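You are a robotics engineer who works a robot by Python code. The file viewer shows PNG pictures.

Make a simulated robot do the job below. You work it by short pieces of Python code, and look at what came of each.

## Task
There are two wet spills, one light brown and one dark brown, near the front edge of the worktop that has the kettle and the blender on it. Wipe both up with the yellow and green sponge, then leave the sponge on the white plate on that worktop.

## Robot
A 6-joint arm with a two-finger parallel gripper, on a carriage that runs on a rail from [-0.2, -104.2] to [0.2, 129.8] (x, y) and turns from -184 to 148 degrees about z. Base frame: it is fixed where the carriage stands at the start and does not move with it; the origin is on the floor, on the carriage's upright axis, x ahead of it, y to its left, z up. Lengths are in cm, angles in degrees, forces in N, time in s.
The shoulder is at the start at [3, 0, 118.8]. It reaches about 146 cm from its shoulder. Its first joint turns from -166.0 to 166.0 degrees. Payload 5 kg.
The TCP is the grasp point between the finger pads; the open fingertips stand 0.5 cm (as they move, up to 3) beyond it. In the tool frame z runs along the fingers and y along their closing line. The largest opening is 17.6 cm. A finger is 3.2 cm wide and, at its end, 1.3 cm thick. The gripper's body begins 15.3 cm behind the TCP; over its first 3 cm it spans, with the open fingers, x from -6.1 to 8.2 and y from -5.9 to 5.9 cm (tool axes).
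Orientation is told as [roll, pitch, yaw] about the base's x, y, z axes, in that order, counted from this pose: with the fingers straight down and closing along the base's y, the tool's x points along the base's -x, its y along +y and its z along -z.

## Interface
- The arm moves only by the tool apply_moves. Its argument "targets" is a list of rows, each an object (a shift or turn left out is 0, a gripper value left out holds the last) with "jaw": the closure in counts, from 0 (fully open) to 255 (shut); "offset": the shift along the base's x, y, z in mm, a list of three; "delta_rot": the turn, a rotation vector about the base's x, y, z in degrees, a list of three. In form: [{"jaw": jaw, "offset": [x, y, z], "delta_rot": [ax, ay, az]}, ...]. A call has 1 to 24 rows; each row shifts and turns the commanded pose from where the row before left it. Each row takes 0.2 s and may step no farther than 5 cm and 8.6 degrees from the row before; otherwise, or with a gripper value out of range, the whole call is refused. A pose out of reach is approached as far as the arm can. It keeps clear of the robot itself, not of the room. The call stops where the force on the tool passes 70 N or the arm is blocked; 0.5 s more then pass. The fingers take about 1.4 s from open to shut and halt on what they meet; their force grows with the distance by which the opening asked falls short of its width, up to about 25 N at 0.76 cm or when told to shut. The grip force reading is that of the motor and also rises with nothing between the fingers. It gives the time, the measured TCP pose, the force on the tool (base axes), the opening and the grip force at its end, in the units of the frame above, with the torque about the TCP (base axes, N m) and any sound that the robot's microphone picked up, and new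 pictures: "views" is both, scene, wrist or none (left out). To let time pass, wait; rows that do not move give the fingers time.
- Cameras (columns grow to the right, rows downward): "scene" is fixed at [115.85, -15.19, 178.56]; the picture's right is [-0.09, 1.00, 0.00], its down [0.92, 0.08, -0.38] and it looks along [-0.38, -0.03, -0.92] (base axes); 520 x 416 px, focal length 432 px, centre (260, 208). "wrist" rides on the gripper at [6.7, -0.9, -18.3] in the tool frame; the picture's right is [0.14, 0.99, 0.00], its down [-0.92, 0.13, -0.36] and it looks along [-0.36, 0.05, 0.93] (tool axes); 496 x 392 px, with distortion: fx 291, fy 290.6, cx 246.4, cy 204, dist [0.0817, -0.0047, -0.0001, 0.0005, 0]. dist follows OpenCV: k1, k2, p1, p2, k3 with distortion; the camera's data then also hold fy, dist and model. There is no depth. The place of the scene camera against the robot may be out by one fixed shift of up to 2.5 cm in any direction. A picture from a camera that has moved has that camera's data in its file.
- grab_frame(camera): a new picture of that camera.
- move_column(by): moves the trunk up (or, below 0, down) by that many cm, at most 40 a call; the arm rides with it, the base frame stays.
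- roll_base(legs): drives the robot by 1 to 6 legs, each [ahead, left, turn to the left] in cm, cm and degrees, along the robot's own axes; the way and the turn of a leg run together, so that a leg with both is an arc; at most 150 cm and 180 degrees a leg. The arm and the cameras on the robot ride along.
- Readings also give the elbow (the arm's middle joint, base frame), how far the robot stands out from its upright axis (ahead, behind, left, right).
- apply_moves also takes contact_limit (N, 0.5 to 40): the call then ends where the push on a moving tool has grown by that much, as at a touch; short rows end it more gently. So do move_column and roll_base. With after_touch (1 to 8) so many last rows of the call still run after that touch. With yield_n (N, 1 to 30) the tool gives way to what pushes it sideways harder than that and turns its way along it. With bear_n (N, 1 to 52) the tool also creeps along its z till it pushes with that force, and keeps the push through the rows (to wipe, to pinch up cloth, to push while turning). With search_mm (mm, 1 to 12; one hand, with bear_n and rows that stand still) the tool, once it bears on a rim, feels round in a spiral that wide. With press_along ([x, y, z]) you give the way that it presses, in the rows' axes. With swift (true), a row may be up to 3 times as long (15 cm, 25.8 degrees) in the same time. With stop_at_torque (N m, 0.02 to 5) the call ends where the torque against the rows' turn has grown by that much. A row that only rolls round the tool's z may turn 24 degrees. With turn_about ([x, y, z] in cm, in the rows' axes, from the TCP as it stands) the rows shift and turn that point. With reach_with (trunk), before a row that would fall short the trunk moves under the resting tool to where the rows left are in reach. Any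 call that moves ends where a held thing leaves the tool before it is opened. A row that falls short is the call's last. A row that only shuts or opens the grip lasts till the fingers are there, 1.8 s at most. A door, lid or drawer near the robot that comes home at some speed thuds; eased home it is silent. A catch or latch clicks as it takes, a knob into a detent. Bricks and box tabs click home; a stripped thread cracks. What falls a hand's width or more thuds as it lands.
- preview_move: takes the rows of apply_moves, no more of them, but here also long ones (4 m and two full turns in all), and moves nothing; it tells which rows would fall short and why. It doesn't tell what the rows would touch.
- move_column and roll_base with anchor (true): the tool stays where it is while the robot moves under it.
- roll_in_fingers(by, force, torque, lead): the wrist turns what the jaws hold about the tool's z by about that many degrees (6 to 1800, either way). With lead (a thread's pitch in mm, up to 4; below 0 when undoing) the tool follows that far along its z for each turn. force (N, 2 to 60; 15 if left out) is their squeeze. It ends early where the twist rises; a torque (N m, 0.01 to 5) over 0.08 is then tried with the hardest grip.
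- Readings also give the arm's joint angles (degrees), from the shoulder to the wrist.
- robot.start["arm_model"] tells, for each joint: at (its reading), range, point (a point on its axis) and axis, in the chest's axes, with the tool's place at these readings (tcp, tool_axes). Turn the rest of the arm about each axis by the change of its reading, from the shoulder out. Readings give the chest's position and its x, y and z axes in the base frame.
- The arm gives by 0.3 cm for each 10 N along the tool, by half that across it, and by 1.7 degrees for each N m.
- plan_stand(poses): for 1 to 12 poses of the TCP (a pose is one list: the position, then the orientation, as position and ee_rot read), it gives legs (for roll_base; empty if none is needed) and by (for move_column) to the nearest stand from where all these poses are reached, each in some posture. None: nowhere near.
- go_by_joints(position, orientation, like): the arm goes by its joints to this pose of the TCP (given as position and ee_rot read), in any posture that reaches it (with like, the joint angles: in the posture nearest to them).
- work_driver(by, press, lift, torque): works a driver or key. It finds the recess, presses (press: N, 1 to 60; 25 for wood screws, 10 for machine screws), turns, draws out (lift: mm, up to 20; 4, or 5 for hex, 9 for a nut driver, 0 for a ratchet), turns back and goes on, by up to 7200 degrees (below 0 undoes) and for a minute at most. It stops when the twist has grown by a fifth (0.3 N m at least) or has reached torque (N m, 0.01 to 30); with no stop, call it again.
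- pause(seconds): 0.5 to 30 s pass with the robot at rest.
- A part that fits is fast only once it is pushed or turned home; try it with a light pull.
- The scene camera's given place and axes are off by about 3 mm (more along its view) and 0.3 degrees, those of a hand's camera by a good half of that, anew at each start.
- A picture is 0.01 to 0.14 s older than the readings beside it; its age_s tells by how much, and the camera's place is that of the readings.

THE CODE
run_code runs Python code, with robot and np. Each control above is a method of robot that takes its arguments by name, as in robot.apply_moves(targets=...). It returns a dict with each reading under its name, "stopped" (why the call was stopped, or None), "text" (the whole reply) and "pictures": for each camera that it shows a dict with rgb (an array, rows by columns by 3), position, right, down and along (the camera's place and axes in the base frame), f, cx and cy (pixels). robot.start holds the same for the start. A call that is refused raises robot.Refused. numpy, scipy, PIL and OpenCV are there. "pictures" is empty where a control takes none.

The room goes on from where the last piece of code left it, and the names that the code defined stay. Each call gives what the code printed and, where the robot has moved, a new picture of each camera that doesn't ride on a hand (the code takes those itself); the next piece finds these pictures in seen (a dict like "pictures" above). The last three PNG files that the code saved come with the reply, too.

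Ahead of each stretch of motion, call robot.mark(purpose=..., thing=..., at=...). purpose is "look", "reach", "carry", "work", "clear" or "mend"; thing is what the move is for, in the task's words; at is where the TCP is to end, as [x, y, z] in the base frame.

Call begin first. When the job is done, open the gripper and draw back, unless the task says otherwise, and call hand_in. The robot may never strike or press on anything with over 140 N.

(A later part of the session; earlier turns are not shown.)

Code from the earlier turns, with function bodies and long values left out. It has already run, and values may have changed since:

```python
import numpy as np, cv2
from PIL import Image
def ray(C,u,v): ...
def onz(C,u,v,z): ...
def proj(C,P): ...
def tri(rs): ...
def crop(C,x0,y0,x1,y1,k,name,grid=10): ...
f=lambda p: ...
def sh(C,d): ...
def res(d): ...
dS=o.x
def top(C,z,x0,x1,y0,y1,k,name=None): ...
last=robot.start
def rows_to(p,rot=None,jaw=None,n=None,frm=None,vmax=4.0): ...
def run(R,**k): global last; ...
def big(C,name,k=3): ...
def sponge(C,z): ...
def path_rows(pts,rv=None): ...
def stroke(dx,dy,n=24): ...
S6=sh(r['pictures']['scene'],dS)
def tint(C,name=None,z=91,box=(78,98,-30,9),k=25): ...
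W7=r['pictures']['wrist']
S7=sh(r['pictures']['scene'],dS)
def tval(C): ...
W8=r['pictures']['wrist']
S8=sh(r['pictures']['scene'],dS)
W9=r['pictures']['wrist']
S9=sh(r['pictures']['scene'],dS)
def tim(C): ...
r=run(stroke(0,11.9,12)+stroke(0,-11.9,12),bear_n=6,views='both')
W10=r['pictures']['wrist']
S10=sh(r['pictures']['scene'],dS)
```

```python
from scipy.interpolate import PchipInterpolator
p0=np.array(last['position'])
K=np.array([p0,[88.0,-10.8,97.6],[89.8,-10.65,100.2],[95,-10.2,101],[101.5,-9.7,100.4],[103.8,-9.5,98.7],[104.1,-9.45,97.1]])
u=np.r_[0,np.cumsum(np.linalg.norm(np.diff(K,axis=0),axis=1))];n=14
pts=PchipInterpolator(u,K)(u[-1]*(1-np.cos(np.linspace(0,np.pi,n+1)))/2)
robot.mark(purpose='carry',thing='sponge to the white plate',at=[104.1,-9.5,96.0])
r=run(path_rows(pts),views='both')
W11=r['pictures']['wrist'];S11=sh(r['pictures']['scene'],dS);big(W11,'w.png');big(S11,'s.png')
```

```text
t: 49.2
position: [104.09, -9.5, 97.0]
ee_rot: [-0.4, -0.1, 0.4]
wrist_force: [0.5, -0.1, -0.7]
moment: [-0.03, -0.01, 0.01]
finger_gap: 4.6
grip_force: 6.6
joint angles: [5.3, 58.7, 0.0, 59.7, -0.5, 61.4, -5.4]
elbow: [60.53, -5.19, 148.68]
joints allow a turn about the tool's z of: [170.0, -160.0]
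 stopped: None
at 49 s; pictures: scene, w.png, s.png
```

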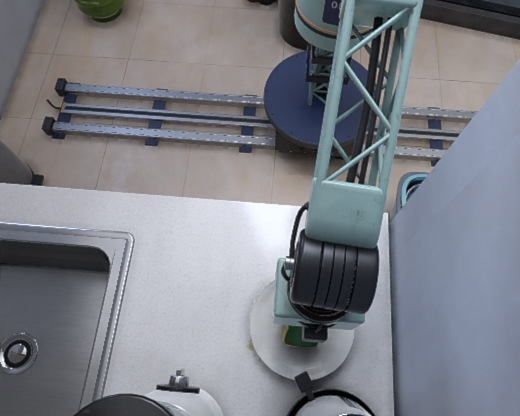

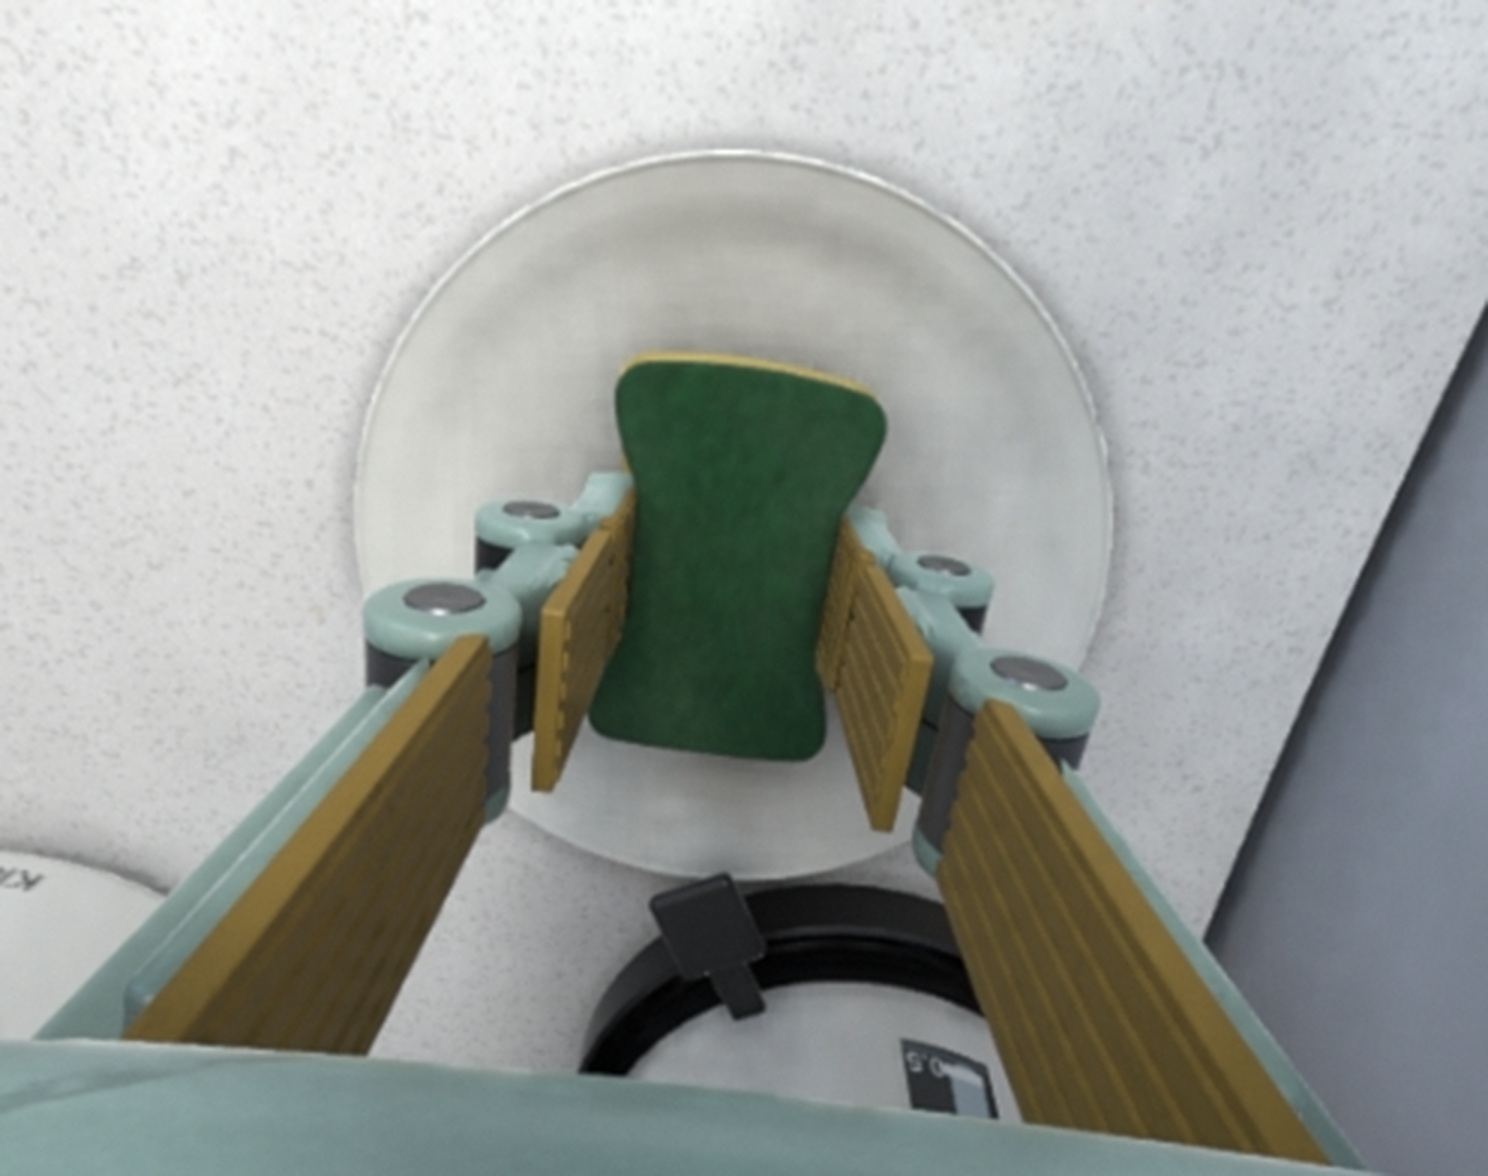

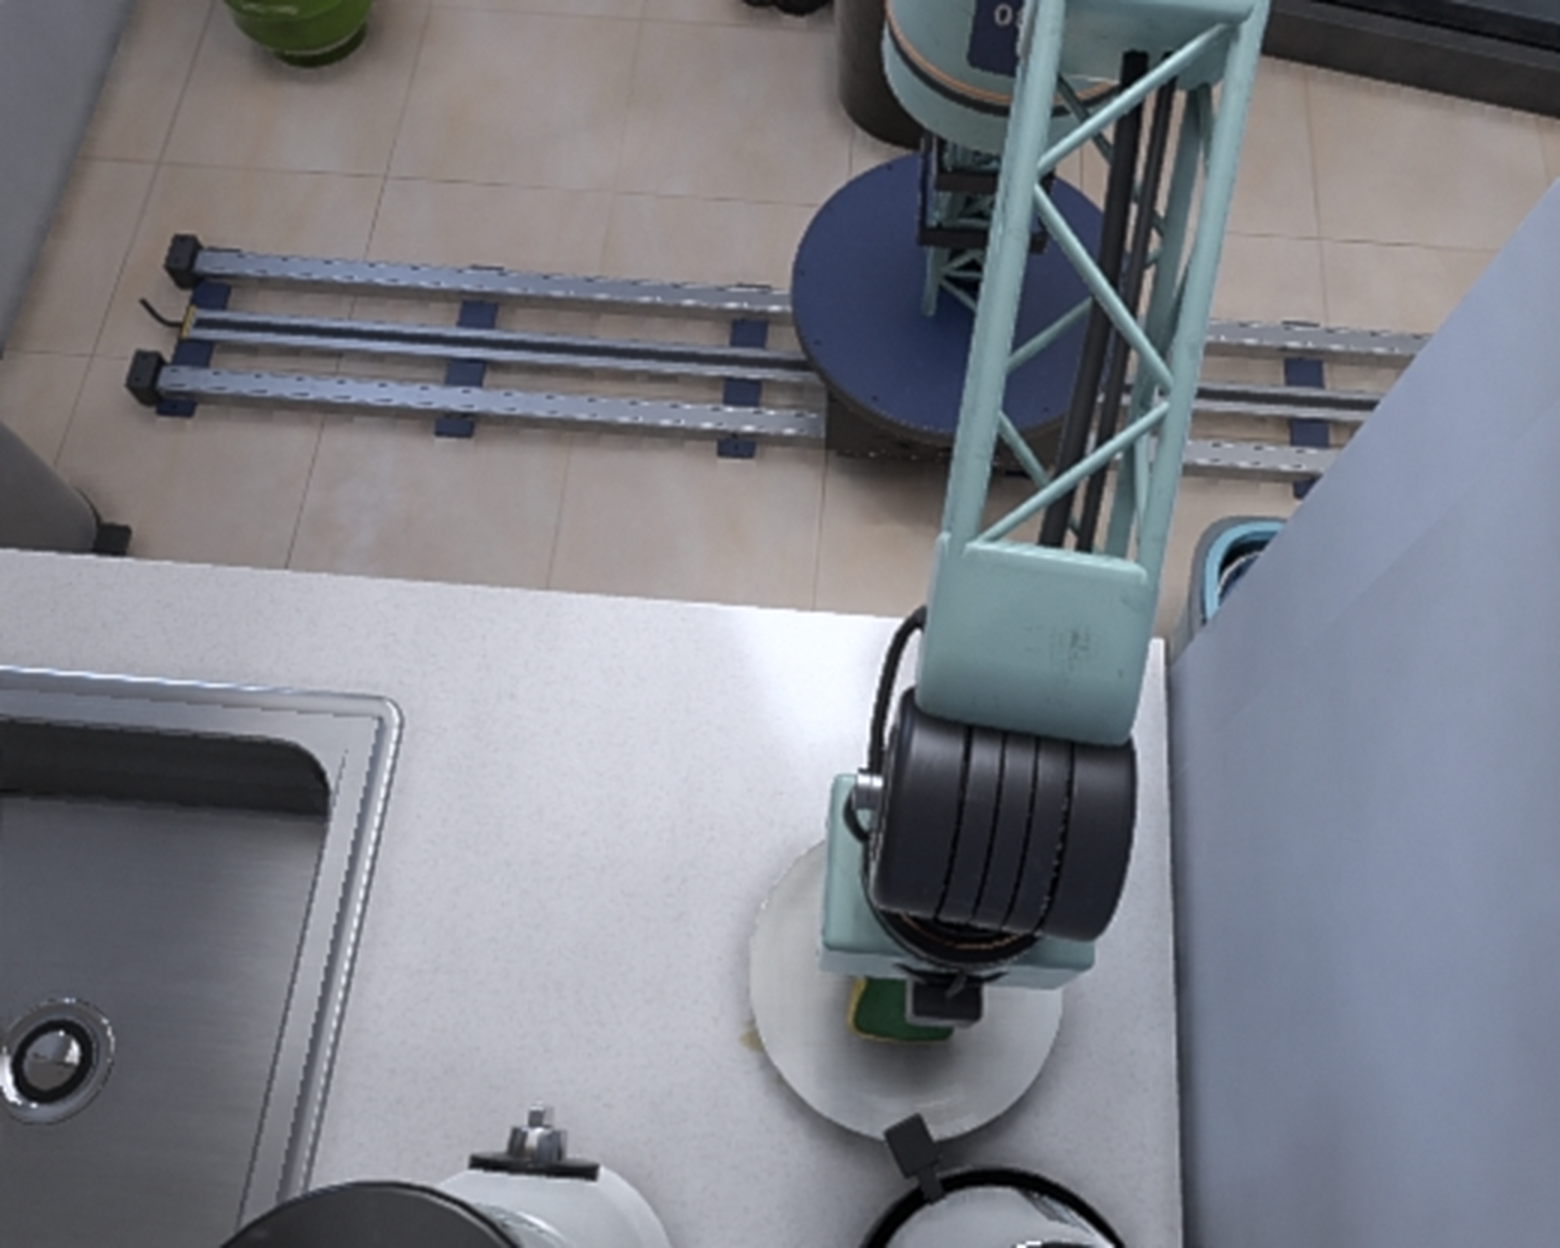

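```python
r=run([{'offset':[0,0,-2.5]}]*6,contact_limit=2)
```

```text
t: 50.8
position: [104.0, -9.65, 96.07]
ee_rot: [-0.4, -0.2, 0.4]
wrist_force: [-0.7, 0.5, -0.2]
moment: [0.0, -0.01, -0.01]
finger_gap: 4.63
grip_force: 6.5
joint angles: [5.3, 59.0, 0.0, 60.0, -0.5, 60.7, -5.4]
elbow: [60.93, -5.16, 148.21]
joints allow a turn about the tool's z of: [170.0, -160.0]
 stopped: stopped in row 6: the force on the tool changed by as much as was asked; the commanded pose now lies on the row's line, as far along as the tool got
at 51 s; pictures: scene
```

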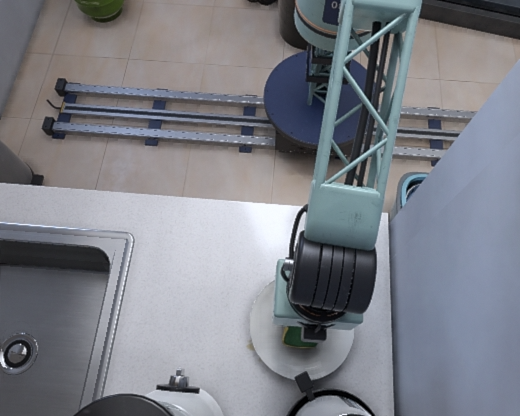

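```python
robot.mark(purpose='clear',thing='sponge on the white plate',at=[82,-16,112])
p0=np.array(last['position'])
K=np.array([p0,[103.9,-9.7,100],[101.5,-10.2,105],[94,-12.5,109.5],[82,-16,112]])
u=np.r_[0,np.cumsum(np.linalg.norm(np.diff(K,axis=0),axis=1))];n=13
pts=PchipInterpolator(u,K)(u[-1]*(1-np.cos(np.linspace(0,np.pi,n+1)))/2)
r=run([{'jaw':125}])
R=path_rows(pts)
for q in R[4:]:q['jaw']=0
r=run(R,views='both')
W12=r['pictures']['wrist'];S12=sh(r['pictures']['scene'],dS);big(W12,'w.png');big(S12,'s.png')
Image.fromarray(np.vstack([tim(S12),tim(W12)])).save('t.png')
```

```text
t: 51.6
position: [103.93, -9.61, 96.1]
ee_rot: [-0.4, -0.2, 0.4]
wrist_force: [0.2, -0.6, 0.0]
mean force: [0.18, 0.0, 0.28]
moment: [-0.04, 0.01, -0.01]
finger_gap: 8.89
grip_force: 0.0
joint angles: [5.3, 59.1, 0.0, 60.0, -0.5, 60.6, -5.4]
elbow: [60.93, -5.16, 148.21]
joints allow a turn about the tool's z of: [170.0, -160.0]
 stopped: None
t: 54.7
position: [82.12, -15.98, 112.06]
ee_rot: [-0.5, -0.9, 0.2]
wrist_force: [-0.5, 0.6, 0.6]
moment: [-0.04, -0.04, -0.03]
finger_gap: 17.55
grip_force: 0.2
joint angles: [11.3, 33.9, 0.0, 93.3, -0.4, 51.9, -11.2]
elbow: [42.17, -7.75, 170.27]
joints allow a turn about the tool's z of: [180.0, -160.0]
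 stopped: None
at 55 s; pictures: scene, w.png, s.png, t.png
```

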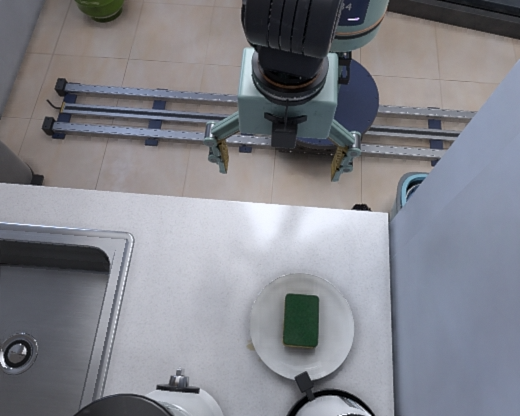

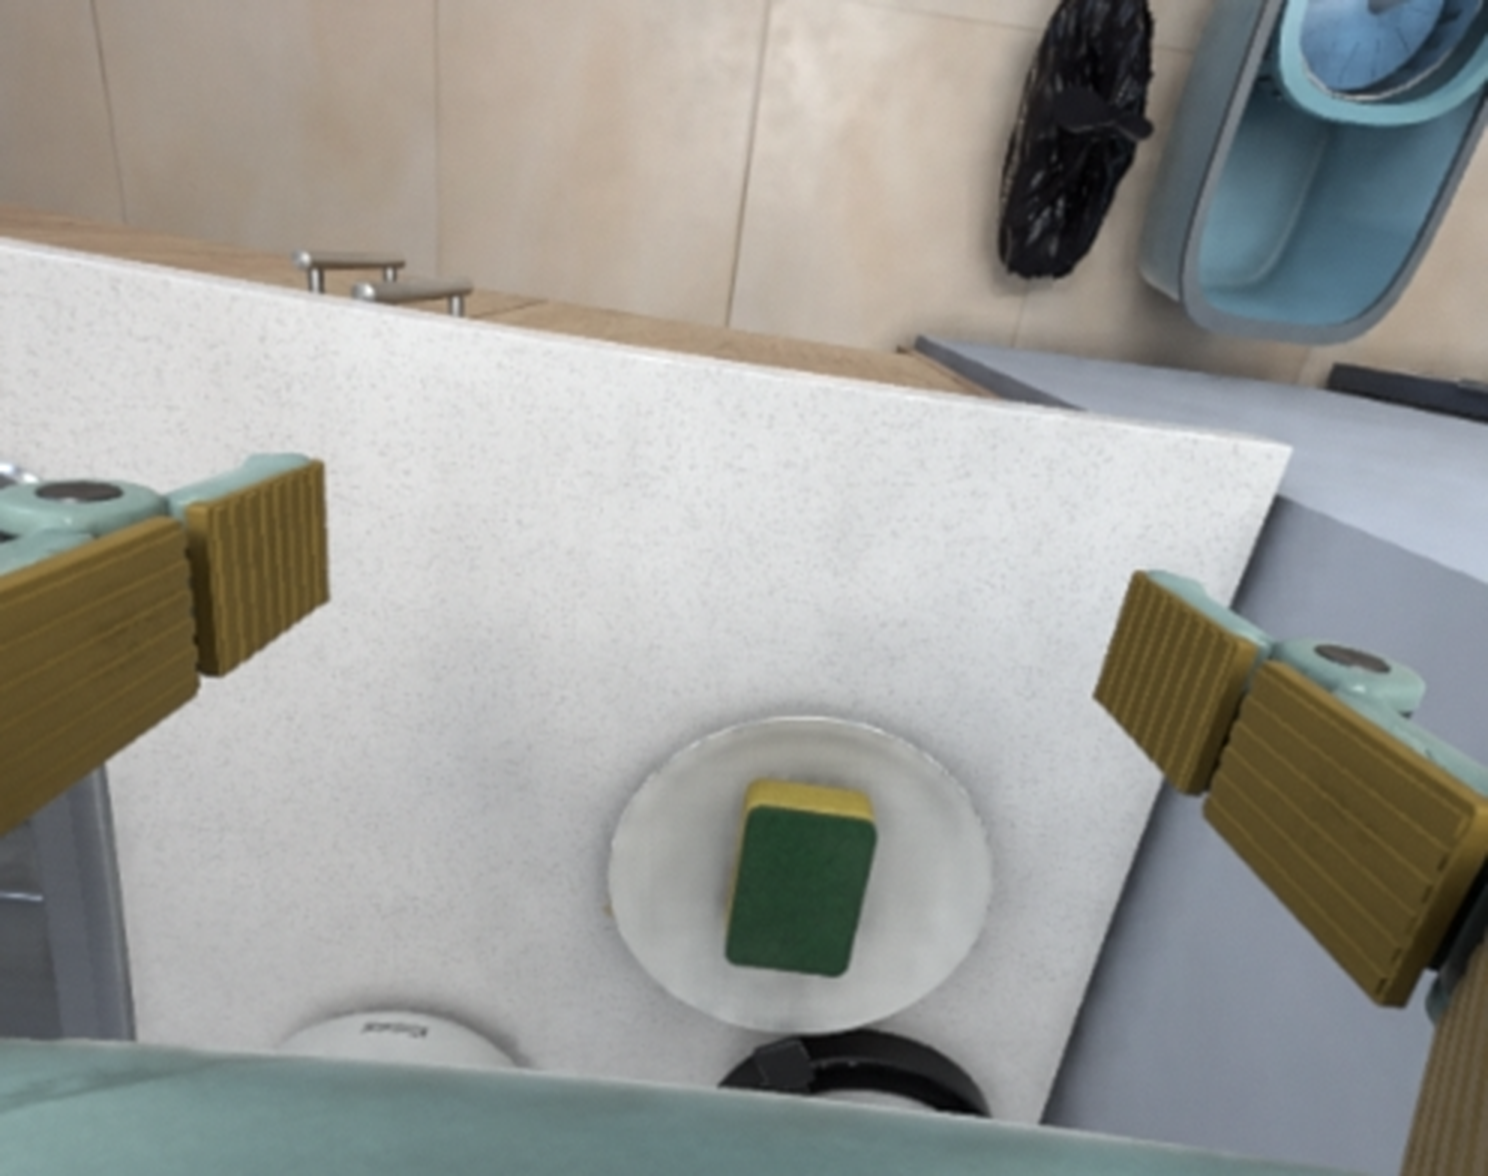

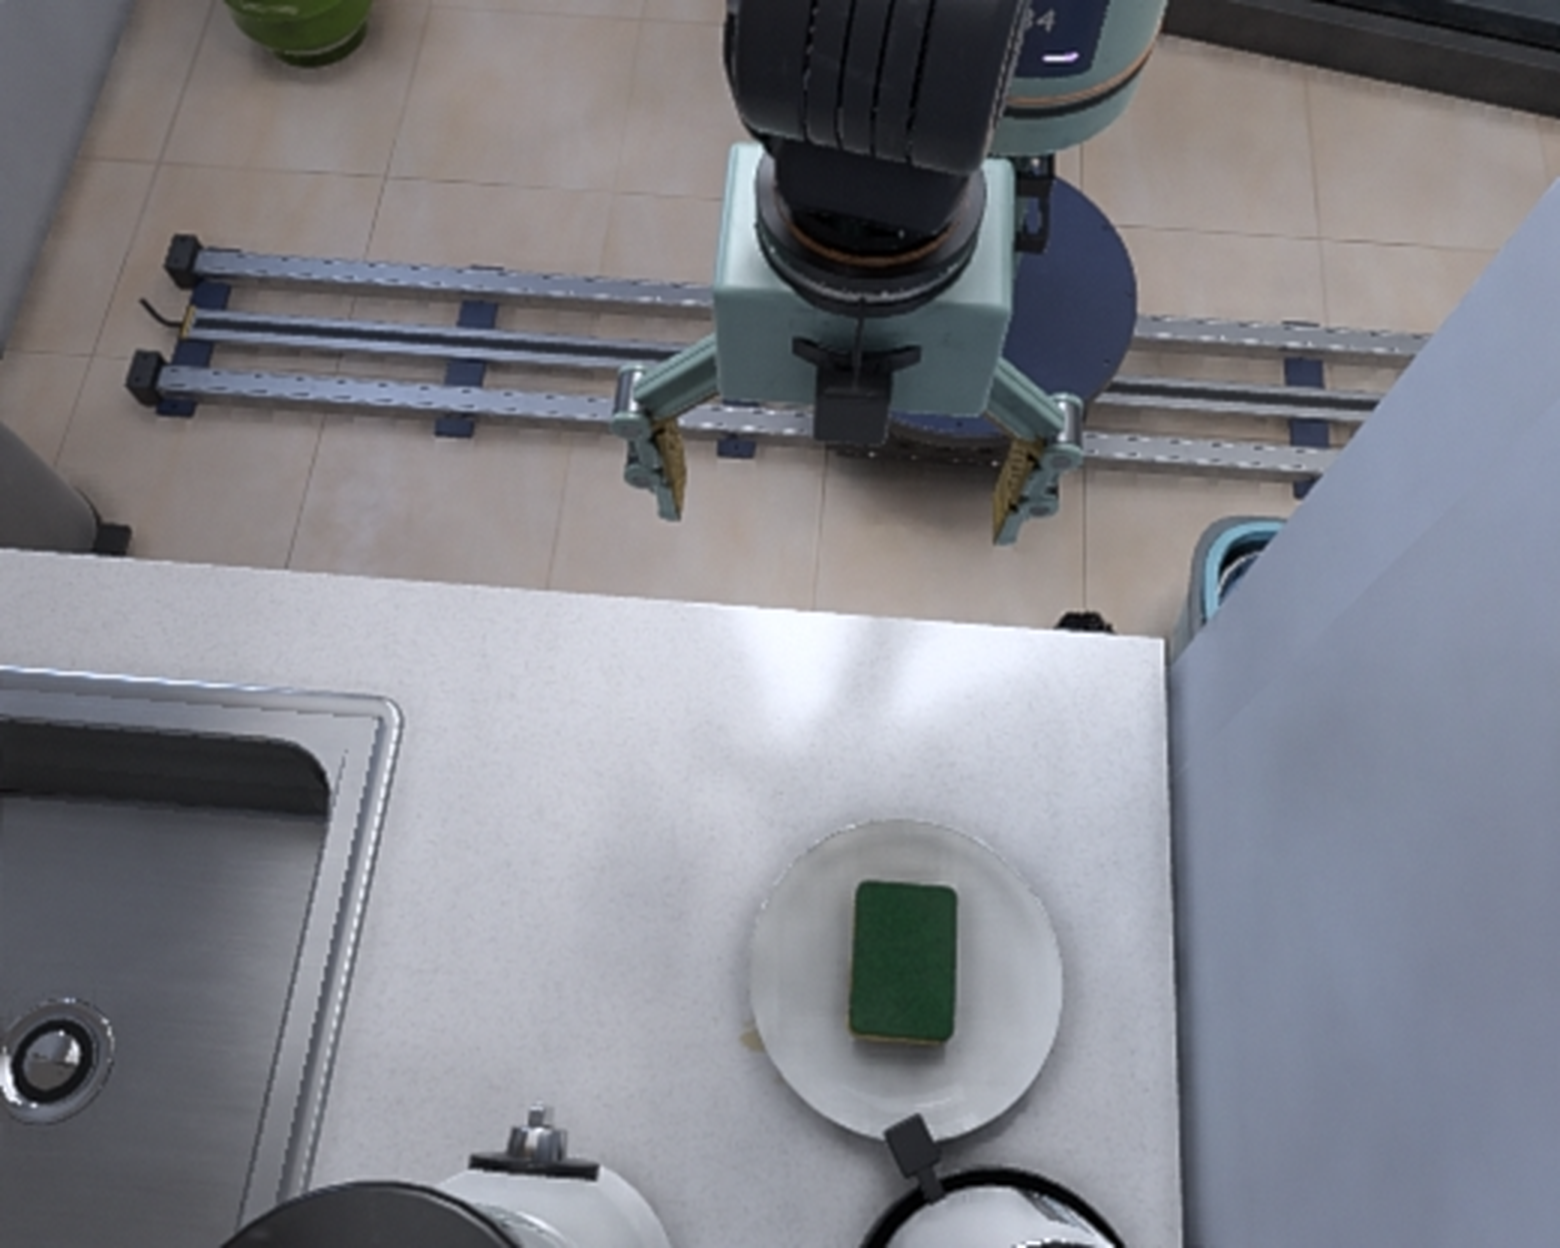

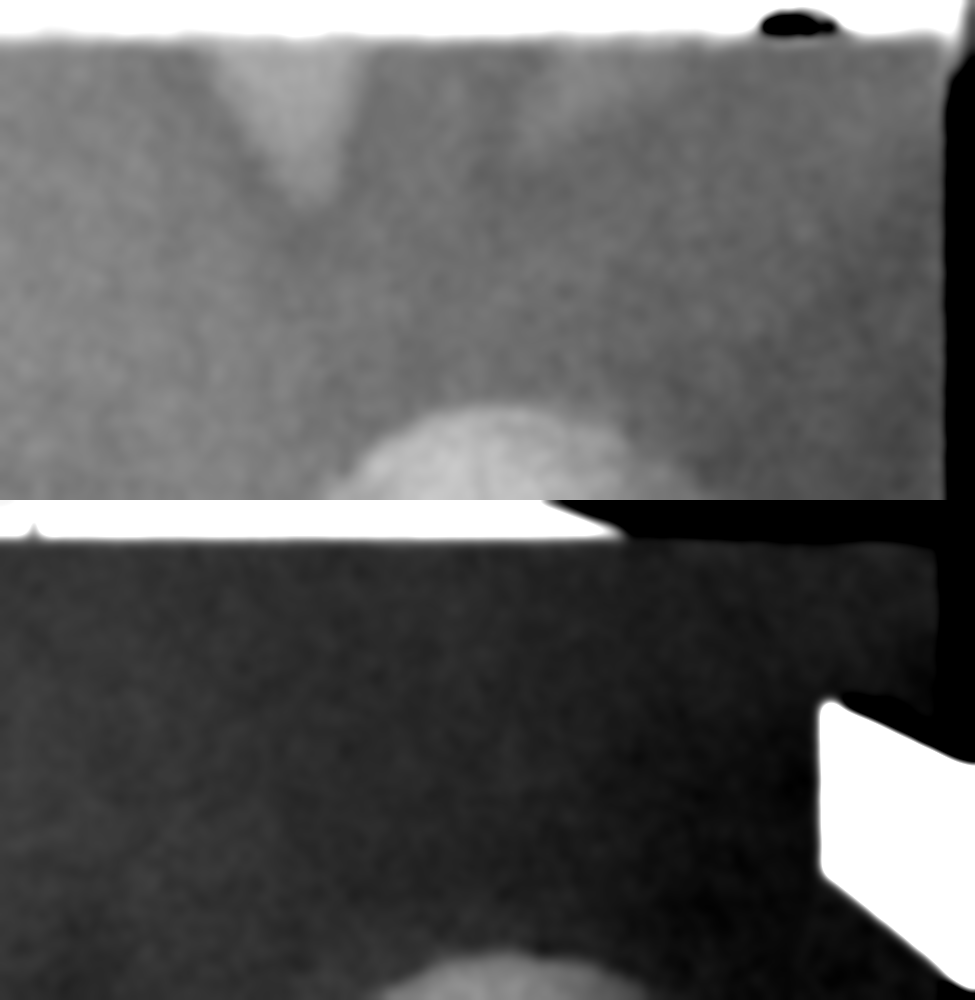

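Request:
hand_in()

```text
Handed in.
```

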